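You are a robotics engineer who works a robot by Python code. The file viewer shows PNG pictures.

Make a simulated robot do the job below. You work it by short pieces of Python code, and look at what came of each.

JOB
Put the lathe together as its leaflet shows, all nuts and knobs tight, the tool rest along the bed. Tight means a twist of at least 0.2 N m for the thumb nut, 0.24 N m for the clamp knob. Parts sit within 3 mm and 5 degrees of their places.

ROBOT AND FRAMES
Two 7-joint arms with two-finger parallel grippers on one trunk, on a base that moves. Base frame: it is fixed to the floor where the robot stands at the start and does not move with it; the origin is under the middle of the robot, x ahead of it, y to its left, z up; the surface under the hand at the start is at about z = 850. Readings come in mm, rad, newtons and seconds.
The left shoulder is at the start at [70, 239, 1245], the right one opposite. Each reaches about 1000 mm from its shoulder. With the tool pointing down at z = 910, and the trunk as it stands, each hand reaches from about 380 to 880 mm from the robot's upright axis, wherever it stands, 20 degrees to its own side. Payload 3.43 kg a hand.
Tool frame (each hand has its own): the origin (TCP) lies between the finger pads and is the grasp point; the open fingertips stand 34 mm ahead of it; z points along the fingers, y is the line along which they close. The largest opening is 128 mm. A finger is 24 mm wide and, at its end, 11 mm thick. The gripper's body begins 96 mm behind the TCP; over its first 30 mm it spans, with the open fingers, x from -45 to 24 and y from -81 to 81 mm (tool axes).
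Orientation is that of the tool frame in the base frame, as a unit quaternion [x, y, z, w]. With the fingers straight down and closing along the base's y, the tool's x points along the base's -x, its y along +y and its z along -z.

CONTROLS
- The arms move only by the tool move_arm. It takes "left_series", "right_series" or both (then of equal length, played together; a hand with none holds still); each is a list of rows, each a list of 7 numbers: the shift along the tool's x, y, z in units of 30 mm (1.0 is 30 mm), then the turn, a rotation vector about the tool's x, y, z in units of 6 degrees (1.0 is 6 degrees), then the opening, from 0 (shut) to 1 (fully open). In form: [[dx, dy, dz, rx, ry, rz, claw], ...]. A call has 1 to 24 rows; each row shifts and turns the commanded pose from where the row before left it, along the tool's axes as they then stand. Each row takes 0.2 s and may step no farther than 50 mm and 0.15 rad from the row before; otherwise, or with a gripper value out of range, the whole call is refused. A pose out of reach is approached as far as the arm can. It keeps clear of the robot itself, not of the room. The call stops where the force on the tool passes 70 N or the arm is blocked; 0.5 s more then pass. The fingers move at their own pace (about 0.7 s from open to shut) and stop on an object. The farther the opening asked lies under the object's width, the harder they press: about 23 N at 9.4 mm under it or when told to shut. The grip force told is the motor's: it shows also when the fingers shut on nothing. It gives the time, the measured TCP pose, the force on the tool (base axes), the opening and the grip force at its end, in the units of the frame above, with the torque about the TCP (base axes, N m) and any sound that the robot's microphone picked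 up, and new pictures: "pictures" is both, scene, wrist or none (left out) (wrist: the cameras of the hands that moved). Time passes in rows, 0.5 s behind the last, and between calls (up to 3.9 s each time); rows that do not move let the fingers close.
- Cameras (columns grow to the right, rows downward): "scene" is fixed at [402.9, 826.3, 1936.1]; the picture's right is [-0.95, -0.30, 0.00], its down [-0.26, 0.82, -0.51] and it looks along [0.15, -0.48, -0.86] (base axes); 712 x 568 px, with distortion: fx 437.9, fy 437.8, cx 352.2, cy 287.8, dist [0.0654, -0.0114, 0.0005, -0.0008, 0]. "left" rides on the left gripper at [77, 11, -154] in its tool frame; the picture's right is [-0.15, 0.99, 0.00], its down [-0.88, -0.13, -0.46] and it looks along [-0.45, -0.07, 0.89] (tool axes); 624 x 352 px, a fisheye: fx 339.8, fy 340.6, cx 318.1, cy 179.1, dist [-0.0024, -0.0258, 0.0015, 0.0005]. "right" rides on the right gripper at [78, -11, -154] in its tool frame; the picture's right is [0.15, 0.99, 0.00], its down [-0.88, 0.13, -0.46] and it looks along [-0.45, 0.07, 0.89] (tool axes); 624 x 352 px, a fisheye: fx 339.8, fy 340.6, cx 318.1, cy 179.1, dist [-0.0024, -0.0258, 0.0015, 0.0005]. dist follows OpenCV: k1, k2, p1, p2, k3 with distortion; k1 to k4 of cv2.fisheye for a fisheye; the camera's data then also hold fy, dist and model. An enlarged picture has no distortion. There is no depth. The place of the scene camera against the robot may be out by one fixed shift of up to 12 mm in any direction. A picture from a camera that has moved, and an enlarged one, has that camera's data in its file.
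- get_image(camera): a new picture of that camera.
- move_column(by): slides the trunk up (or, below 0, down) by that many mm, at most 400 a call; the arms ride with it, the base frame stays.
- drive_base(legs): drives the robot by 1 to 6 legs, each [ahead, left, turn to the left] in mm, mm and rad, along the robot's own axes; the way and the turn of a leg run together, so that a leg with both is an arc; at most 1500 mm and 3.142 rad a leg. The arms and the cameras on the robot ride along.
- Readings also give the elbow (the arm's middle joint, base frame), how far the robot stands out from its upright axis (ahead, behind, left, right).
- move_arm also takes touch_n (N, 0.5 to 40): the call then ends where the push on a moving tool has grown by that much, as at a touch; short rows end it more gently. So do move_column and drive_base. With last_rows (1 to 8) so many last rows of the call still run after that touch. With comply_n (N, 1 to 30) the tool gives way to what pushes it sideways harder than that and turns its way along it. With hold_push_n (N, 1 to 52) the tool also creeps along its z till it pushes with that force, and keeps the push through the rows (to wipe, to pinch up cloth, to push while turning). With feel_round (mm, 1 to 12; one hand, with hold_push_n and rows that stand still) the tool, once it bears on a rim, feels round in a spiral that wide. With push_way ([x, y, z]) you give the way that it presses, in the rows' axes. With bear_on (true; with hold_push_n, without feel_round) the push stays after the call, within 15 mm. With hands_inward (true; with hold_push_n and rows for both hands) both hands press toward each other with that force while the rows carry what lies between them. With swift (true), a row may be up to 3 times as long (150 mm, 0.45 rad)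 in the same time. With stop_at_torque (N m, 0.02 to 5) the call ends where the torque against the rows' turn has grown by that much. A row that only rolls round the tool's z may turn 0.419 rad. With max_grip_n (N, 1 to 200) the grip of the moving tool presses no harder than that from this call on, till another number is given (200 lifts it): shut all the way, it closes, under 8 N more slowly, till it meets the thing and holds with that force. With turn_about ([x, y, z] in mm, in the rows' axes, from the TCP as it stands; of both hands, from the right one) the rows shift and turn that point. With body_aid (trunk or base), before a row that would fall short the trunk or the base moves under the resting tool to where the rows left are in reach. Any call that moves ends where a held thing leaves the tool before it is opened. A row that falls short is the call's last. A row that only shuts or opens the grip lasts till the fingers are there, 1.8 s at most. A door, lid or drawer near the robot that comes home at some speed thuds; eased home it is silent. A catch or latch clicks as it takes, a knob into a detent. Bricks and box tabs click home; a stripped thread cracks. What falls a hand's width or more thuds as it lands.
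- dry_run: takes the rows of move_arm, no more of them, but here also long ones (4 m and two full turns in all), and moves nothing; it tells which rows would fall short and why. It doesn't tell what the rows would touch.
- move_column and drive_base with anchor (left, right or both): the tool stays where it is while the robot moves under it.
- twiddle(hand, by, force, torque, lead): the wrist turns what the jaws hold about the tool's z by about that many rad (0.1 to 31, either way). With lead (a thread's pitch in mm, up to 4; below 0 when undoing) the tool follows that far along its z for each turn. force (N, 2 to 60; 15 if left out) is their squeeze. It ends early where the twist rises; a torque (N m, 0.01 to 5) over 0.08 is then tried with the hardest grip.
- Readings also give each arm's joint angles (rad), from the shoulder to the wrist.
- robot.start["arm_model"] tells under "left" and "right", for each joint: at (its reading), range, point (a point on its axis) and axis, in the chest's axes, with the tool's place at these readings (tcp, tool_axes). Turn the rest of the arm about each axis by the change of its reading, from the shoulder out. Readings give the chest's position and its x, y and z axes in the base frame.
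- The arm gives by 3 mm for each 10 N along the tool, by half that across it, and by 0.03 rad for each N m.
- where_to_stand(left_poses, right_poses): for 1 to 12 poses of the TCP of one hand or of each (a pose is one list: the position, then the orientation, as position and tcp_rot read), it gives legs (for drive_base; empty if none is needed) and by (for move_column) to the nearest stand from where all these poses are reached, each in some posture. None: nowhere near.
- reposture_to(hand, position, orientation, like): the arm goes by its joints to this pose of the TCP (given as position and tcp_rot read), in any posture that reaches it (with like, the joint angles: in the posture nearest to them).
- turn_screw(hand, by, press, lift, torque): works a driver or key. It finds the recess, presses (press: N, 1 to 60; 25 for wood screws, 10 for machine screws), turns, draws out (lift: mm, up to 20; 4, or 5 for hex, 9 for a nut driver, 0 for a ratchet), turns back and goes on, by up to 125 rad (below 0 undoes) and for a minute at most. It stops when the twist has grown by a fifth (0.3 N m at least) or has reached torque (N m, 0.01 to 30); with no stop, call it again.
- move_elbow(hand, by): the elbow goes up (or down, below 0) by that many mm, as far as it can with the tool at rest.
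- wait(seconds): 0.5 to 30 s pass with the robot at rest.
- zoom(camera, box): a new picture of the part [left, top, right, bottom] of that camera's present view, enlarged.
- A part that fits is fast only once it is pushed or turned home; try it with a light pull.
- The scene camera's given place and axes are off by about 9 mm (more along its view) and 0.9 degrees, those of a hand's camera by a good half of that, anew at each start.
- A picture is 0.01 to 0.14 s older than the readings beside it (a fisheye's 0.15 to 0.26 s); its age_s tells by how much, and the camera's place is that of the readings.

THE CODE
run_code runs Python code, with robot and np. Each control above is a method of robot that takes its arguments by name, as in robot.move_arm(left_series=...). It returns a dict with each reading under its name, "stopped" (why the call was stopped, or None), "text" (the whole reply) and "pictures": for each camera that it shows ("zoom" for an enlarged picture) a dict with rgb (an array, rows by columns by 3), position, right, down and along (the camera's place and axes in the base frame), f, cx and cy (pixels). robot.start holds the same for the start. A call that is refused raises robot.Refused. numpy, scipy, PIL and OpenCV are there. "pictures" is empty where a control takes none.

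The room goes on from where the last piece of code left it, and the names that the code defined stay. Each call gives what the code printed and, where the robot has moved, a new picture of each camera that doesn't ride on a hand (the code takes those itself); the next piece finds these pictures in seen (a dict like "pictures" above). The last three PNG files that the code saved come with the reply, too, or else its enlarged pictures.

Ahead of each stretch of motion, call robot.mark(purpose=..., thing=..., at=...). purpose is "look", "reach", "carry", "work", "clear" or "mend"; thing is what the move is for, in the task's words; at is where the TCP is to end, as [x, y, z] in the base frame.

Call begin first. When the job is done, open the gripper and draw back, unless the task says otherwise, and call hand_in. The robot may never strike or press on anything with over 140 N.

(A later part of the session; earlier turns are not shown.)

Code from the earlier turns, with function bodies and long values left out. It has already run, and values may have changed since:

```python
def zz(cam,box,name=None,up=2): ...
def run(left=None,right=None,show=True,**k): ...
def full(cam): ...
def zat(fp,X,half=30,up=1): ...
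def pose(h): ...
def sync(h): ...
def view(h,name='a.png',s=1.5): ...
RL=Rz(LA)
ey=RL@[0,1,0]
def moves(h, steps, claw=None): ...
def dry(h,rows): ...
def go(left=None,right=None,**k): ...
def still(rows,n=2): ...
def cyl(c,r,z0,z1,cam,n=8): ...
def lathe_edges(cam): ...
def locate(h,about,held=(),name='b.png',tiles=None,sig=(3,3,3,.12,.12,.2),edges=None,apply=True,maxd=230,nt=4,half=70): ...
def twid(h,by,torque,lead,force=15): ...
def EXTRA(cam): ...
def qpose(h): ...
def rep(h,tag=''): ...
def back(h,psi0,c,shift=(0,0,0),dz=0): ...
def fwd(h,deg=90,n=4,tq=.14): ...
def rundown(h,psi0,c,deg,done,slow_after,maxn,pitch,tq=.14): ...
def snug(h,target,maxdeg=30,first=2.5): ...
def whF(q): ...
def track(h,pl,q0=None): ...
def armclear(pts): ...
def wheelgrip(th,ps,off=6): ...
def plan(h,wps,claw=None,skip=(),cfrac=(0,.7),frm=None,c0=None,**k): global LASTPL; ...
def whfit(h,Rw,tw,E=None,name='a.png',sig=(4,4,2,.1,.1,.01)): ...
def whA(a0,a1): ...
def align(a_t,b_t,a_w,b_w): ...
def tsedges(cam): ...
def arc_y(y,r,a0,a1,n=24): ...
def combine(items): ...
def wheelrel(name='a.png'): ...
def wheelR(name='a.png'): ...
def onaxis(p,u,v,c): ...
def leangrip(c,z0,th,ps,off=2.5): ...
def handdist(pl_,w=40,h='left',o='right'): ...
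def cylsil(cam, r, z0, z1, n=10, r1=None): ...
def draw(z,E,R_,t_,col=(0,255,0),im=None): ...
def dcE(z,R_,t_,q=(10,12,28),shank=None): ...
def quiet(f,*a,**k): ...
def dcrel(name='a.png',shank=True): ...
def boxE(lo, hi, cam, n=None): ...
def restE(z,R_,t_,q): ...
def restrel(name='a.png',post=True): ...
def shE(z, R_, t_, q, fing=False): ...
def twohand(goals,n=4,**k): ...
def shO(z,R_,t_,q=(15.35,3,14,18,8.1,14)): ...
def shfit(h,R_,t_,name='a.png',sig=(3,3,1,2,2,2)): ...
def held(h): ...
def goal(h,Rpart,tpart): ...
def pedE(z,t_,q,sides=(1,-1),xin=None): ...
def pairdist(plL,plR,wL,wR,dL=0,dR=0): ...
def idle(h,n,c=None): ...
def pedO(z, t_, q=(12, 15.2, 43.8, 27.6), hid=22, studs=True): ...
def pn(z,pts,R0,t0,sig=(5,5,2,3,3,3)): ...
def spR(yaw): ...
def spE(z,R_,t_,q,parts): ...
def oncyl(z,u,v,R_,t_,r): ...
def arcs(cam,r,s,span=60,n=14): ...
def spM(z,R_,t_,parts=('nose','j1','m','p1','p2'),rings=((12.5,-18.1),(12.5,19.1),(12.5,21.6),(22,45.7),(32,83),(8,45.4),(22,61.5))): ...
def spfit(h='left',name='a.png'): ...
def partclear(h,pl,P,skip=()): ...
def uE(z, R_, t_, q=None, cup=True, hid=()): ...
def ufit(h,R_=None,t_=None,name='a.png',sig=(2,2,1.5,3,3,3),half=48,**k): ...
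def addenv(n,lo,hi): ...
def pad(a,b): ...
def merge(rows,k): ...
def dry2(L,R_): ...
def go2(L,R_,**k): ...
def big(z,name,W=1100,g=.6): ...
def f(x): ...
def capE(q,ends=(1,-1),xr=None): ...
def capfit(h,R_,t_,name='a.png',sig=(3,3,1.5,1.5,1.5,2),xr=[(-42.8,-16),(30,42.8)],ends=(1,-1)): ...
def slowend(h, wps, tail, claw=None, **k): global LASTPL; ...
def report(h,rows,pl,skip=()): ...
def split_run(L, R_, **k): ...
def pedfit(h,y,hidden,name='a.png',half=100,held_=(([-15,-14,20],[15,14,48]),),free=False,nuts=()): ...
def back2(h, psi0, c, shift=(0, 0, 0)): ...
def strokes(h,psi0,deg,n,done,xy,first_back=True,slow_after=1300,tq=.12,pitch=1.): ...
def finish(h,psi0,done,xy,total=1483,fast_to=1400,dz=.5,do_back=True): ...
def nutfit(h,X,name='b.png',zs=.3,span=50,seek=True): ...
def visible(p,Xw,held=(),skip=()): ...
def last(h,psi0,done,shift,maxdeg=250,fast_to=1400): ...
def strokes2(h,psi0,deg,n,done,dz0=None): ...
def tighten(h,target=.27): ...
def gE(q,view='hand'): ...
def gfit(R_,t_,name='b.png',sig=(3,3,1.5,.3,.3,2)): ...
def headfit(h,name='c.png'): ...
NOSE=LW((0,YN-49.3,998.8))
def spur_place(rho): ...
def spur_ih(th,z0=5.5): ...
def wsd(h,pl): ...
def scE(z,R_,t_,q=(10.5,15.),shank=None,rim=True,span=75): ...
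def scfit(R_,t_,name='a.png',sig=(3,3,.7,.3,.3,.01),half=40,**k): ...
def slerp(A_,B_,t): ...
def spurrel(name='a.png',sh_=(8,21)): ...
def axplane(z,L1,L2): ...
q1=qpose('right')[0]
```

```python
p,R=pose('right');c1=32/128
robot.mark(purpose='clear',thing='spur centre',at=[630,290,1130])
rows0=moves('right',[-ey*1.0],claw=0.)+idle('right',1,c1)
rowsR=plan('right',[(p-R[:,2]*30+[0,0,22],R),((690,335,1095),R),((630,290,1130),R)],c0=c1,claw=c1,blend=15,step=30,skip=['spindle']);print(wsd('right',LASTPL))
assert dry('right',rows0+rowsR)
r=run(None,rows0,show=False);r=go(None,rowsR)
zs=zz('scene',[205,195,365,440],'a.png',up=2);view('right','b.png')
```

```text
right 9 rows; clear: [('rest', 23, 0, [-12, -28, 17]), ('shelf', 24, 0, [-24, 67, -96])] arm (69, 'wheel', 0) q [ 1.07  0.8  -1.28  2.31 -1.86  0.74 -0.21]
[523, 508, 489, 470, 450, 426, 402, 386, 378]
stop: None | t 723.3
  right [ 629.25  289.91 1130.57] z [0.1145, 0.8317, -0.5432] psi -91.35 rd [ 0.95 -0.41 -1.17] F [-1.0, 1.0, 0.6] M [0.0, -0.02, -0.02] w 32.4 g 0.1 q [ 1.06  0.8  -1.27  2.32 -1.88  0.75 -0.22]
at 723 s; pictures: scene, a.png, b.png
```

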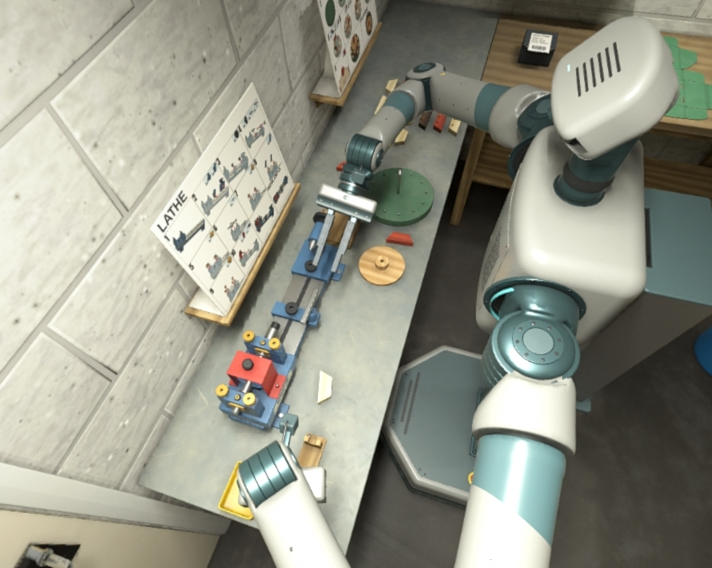

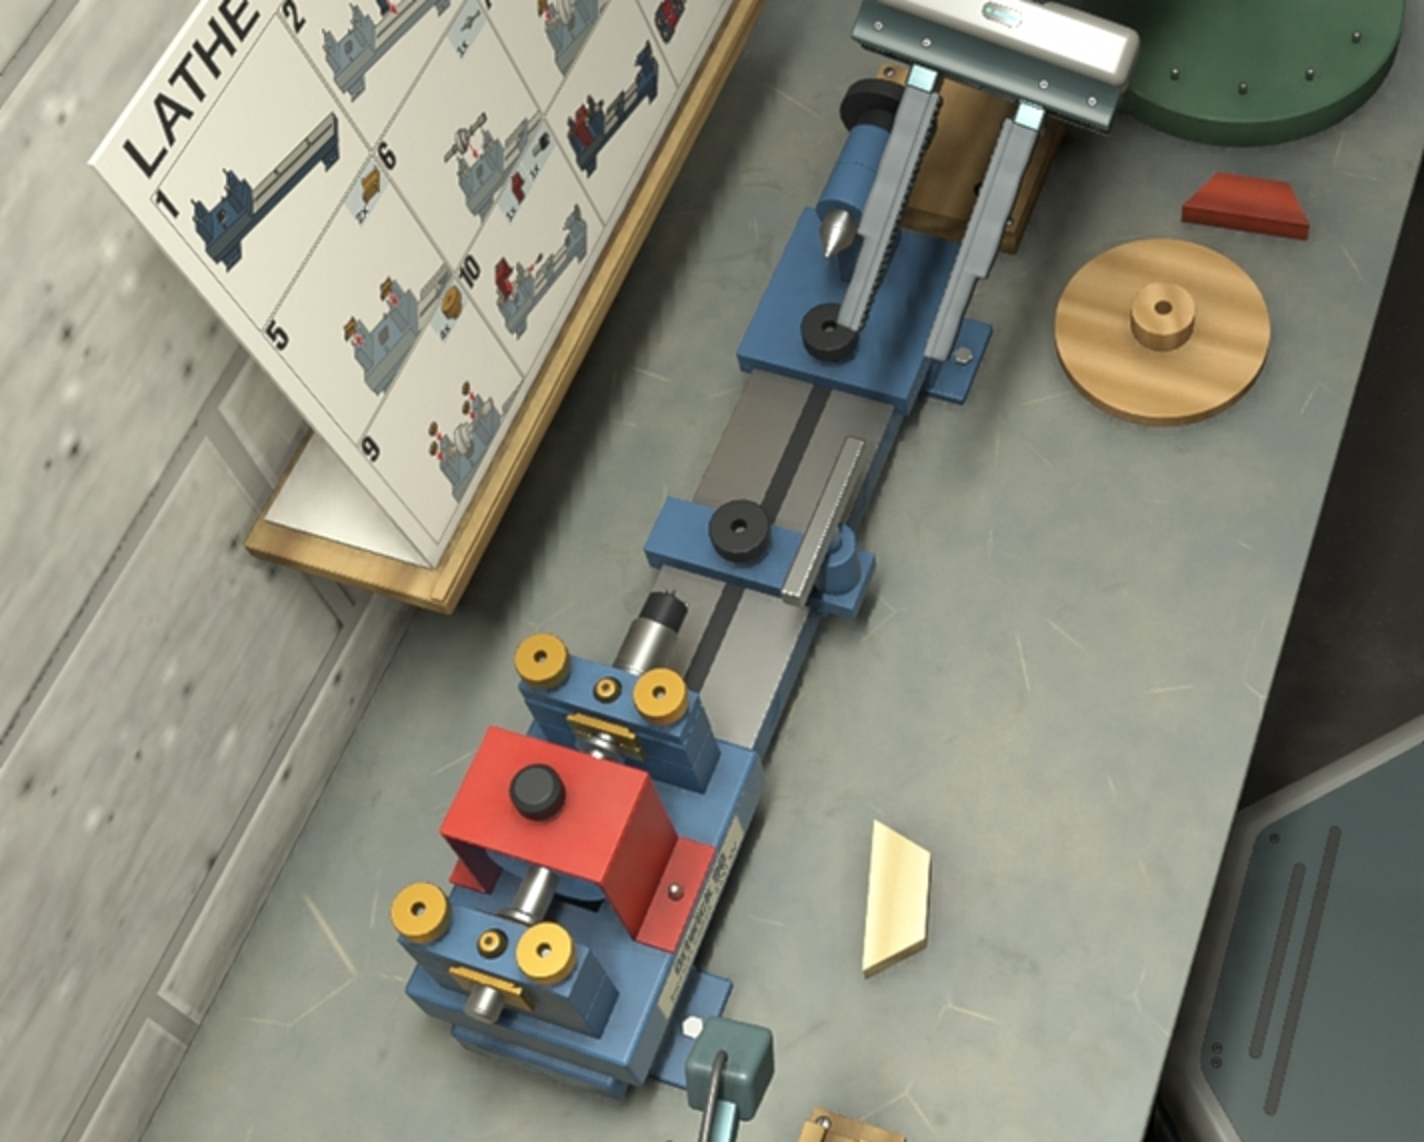

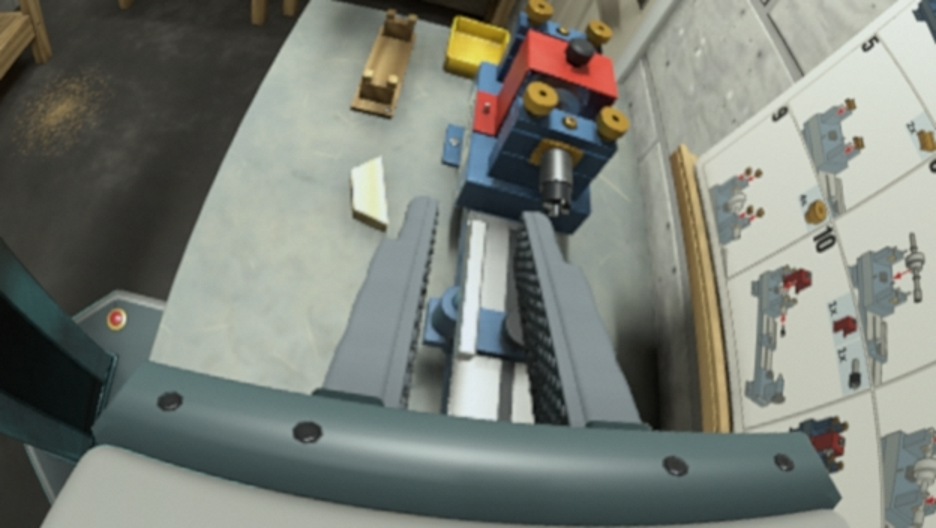

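```python
from PIL import Image
r = robot.get_image(camera='scene')
p = r['pictures']['scene']
Image.fromarray(p['rgb']).resize((1424,1136), Image.LANCZOS).save('a.png')
try:
    big(zat(full('scene'),NOSE-ey*4,20),'b.png')
except Exception as e:
    print('err', e)
try:
    big(zat(full('scene'),NOSE-ey*100,90),'c.png')
except Exception as e:
    print('err', e)
print(NOSE, ey)
```

```text
[725.36 447.57 998.8 ] [0.02 1.   0.  ]
at 723 s; pictures: a.png, b.png, c.png
```

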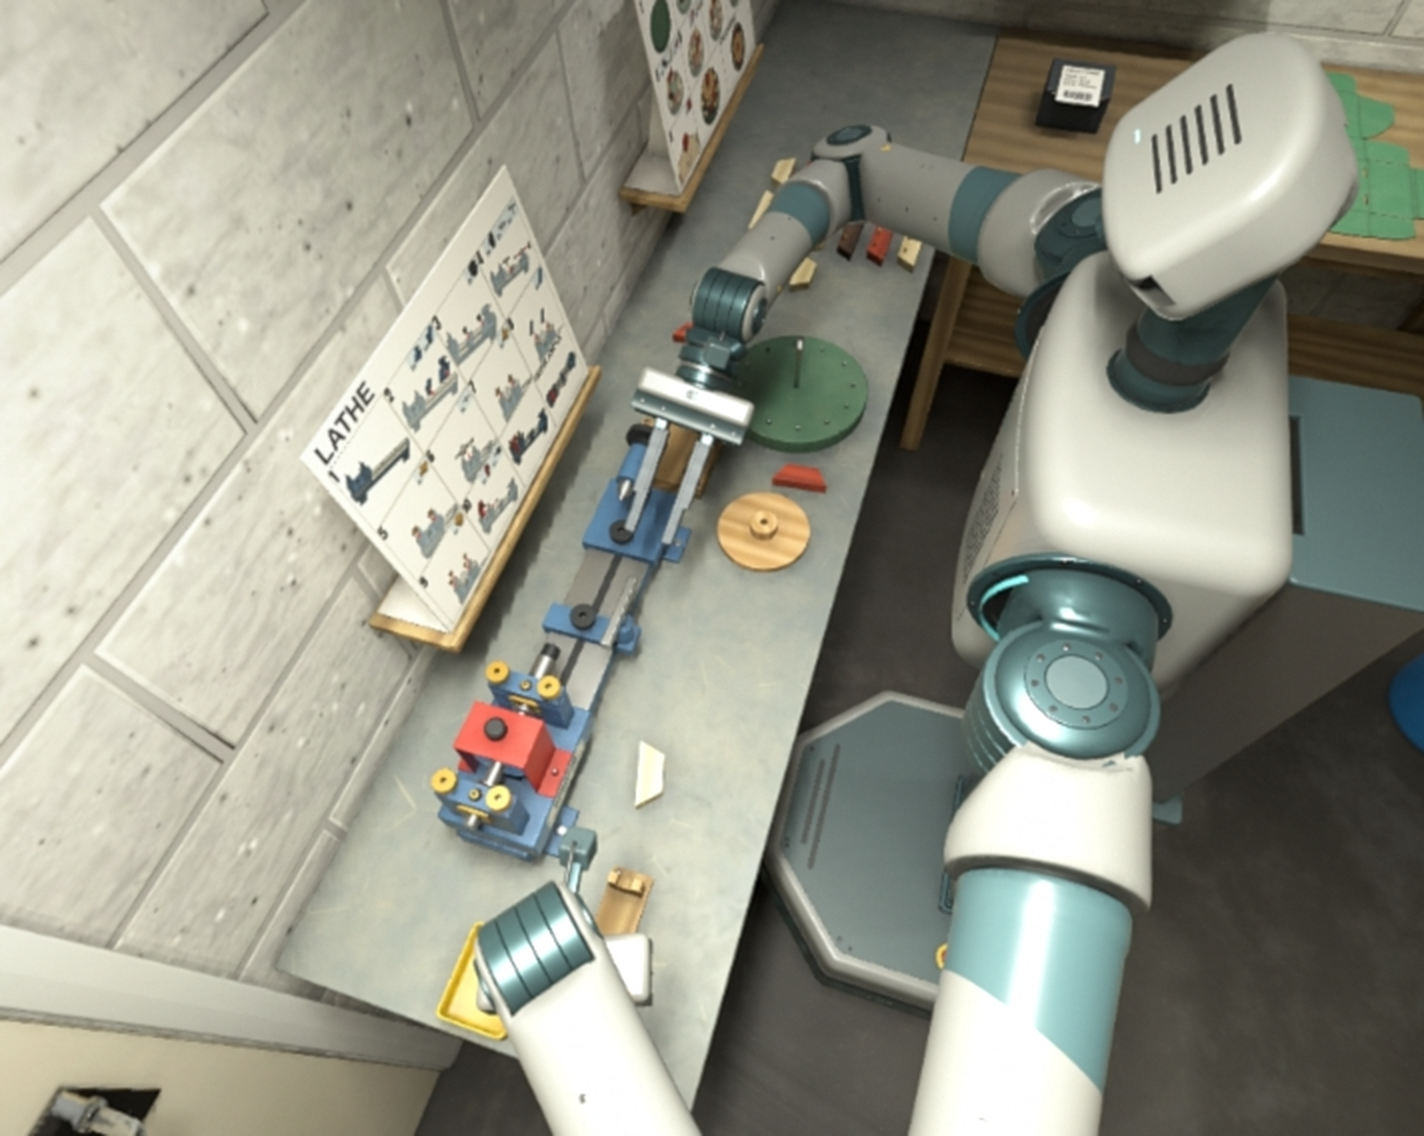

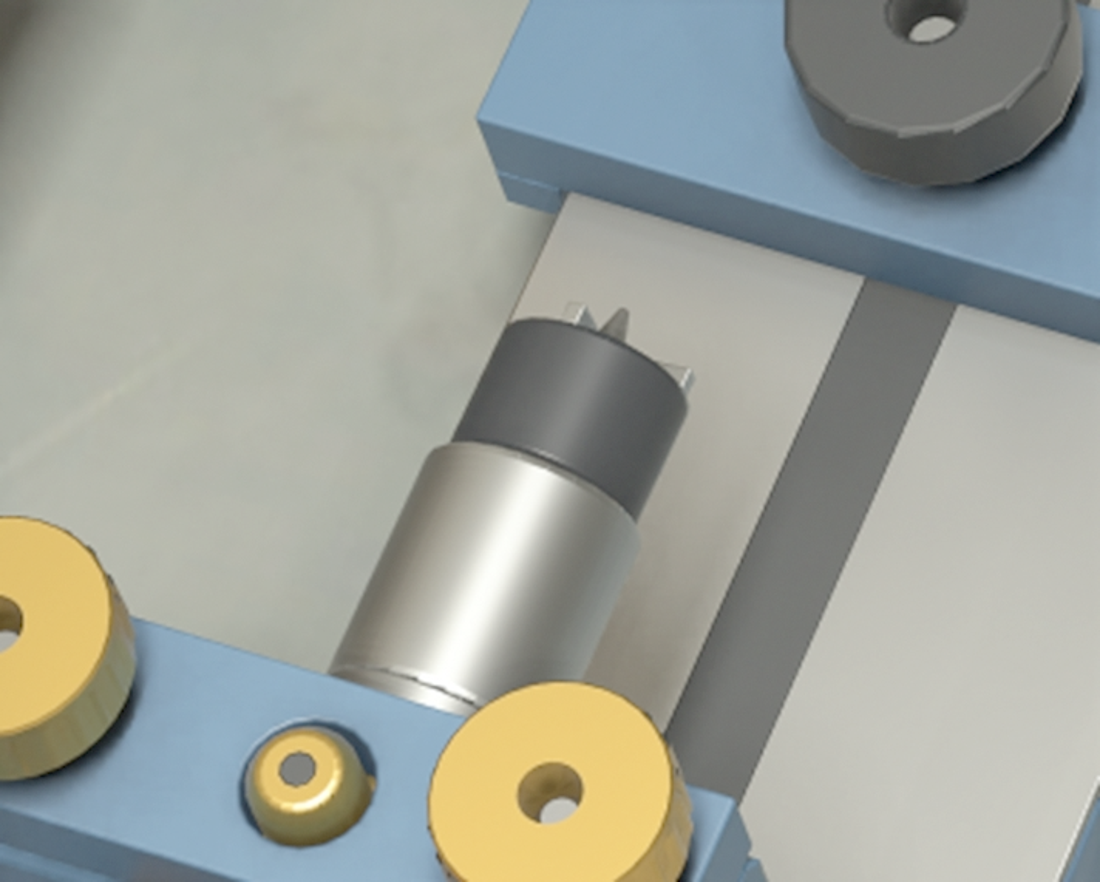

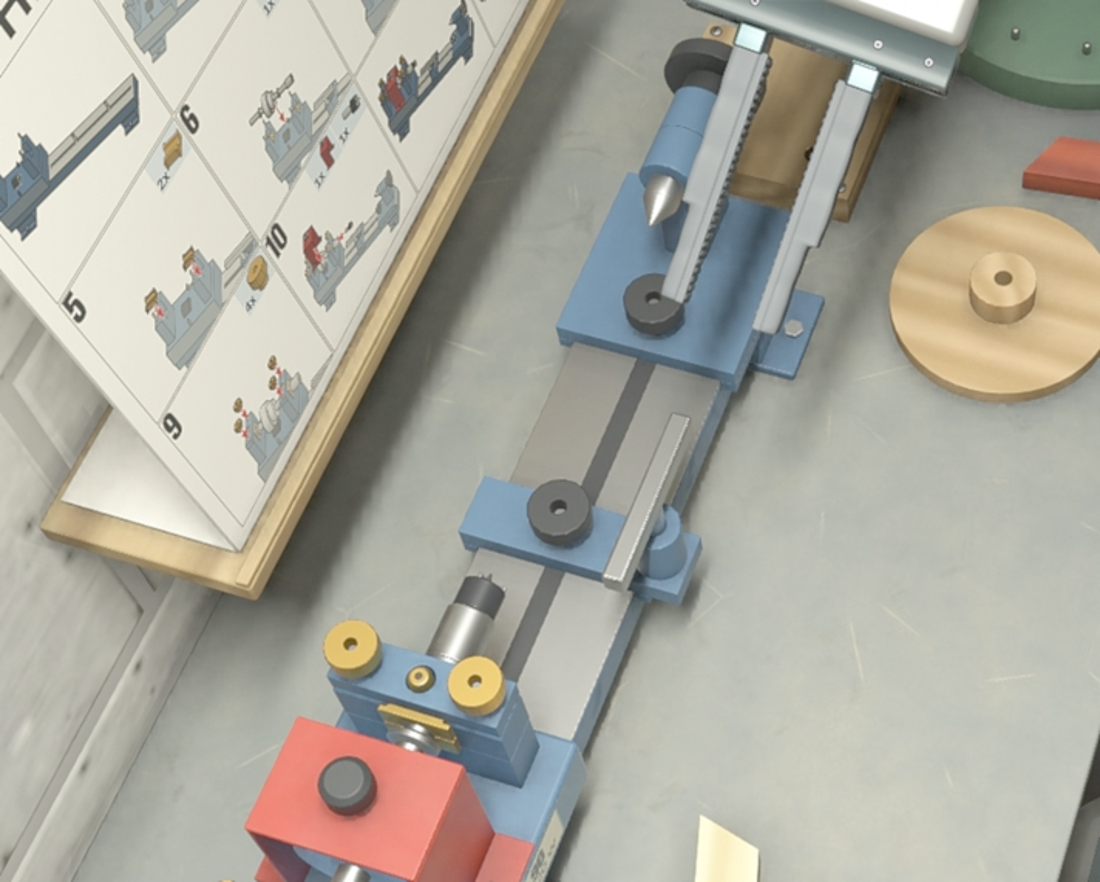

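```python
def zz(box,name):
    r=robot.zoom(camera='scene',box=box)
    im=r['pictures']['zoom']['rgb']
    Image.fromarray(im).resize((1100,int(1100*im.shape[0]/im.shape[1])),Image.LANCZOS).save(name)
zz([280,200,360,280],'a.png')
zz([205,315,315,435],'b.png')
zz([265,270,335,335],'c.png')
```

```text
at 723 s; pictures: a.png, b.png, c.png
```

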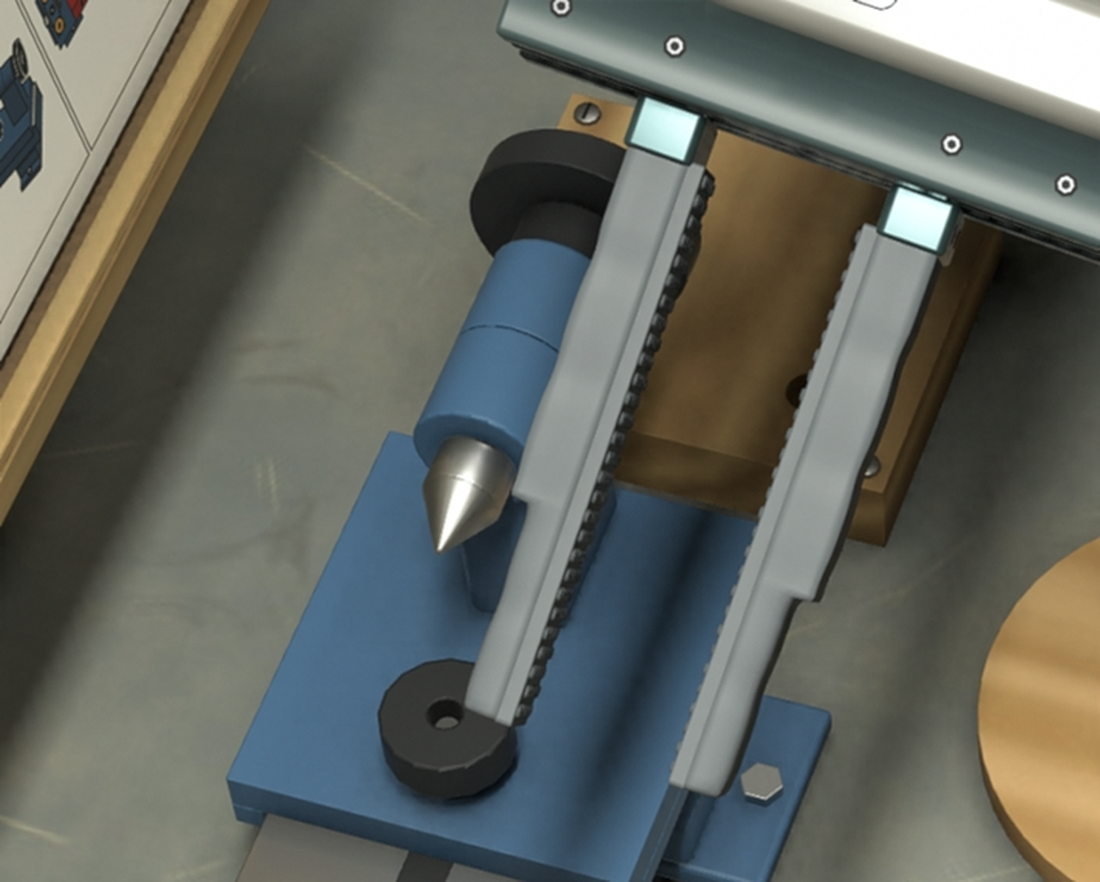

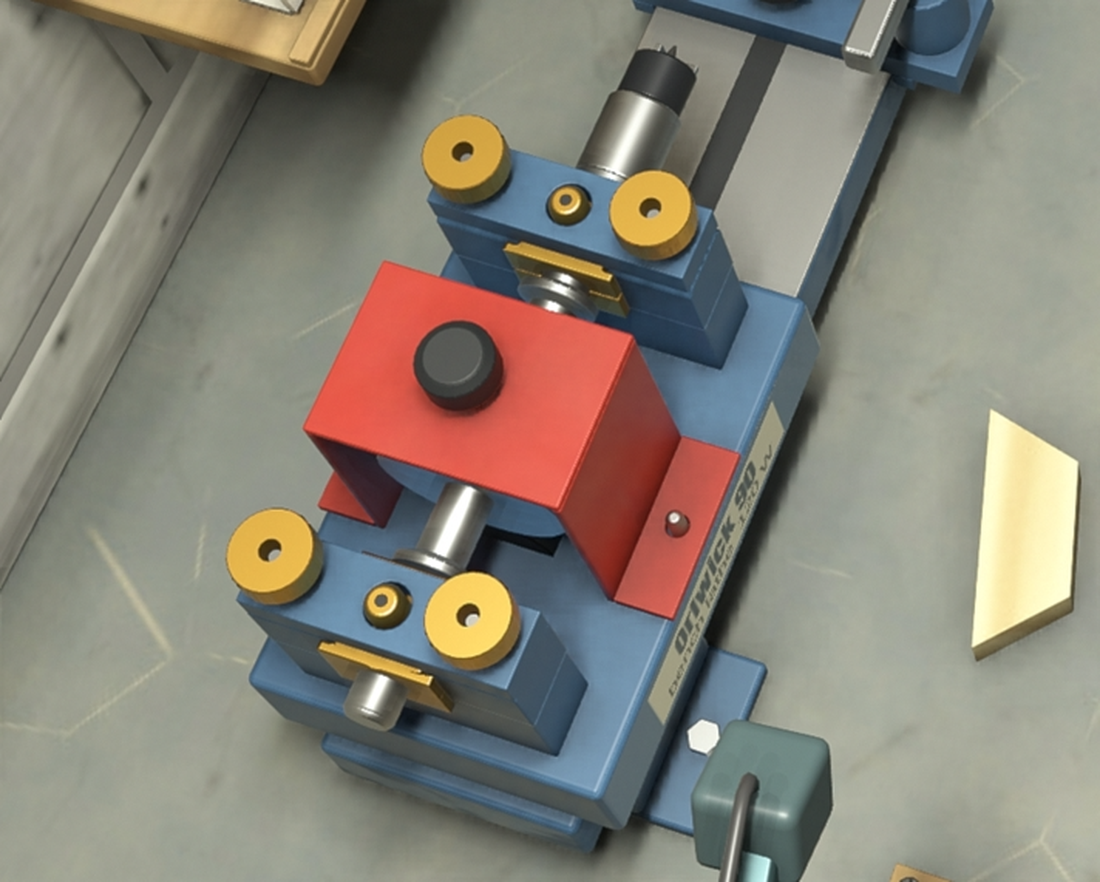

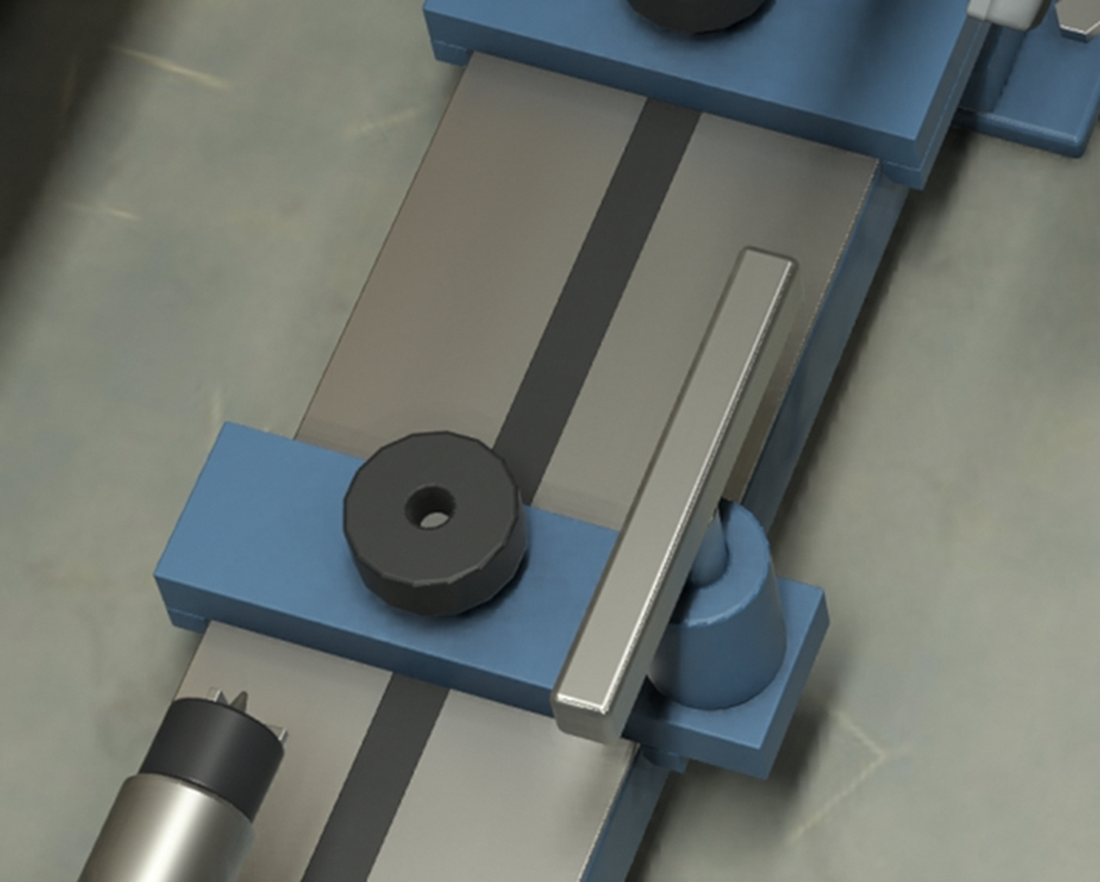

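Request:
hand_in()

```text
Handed in.
```

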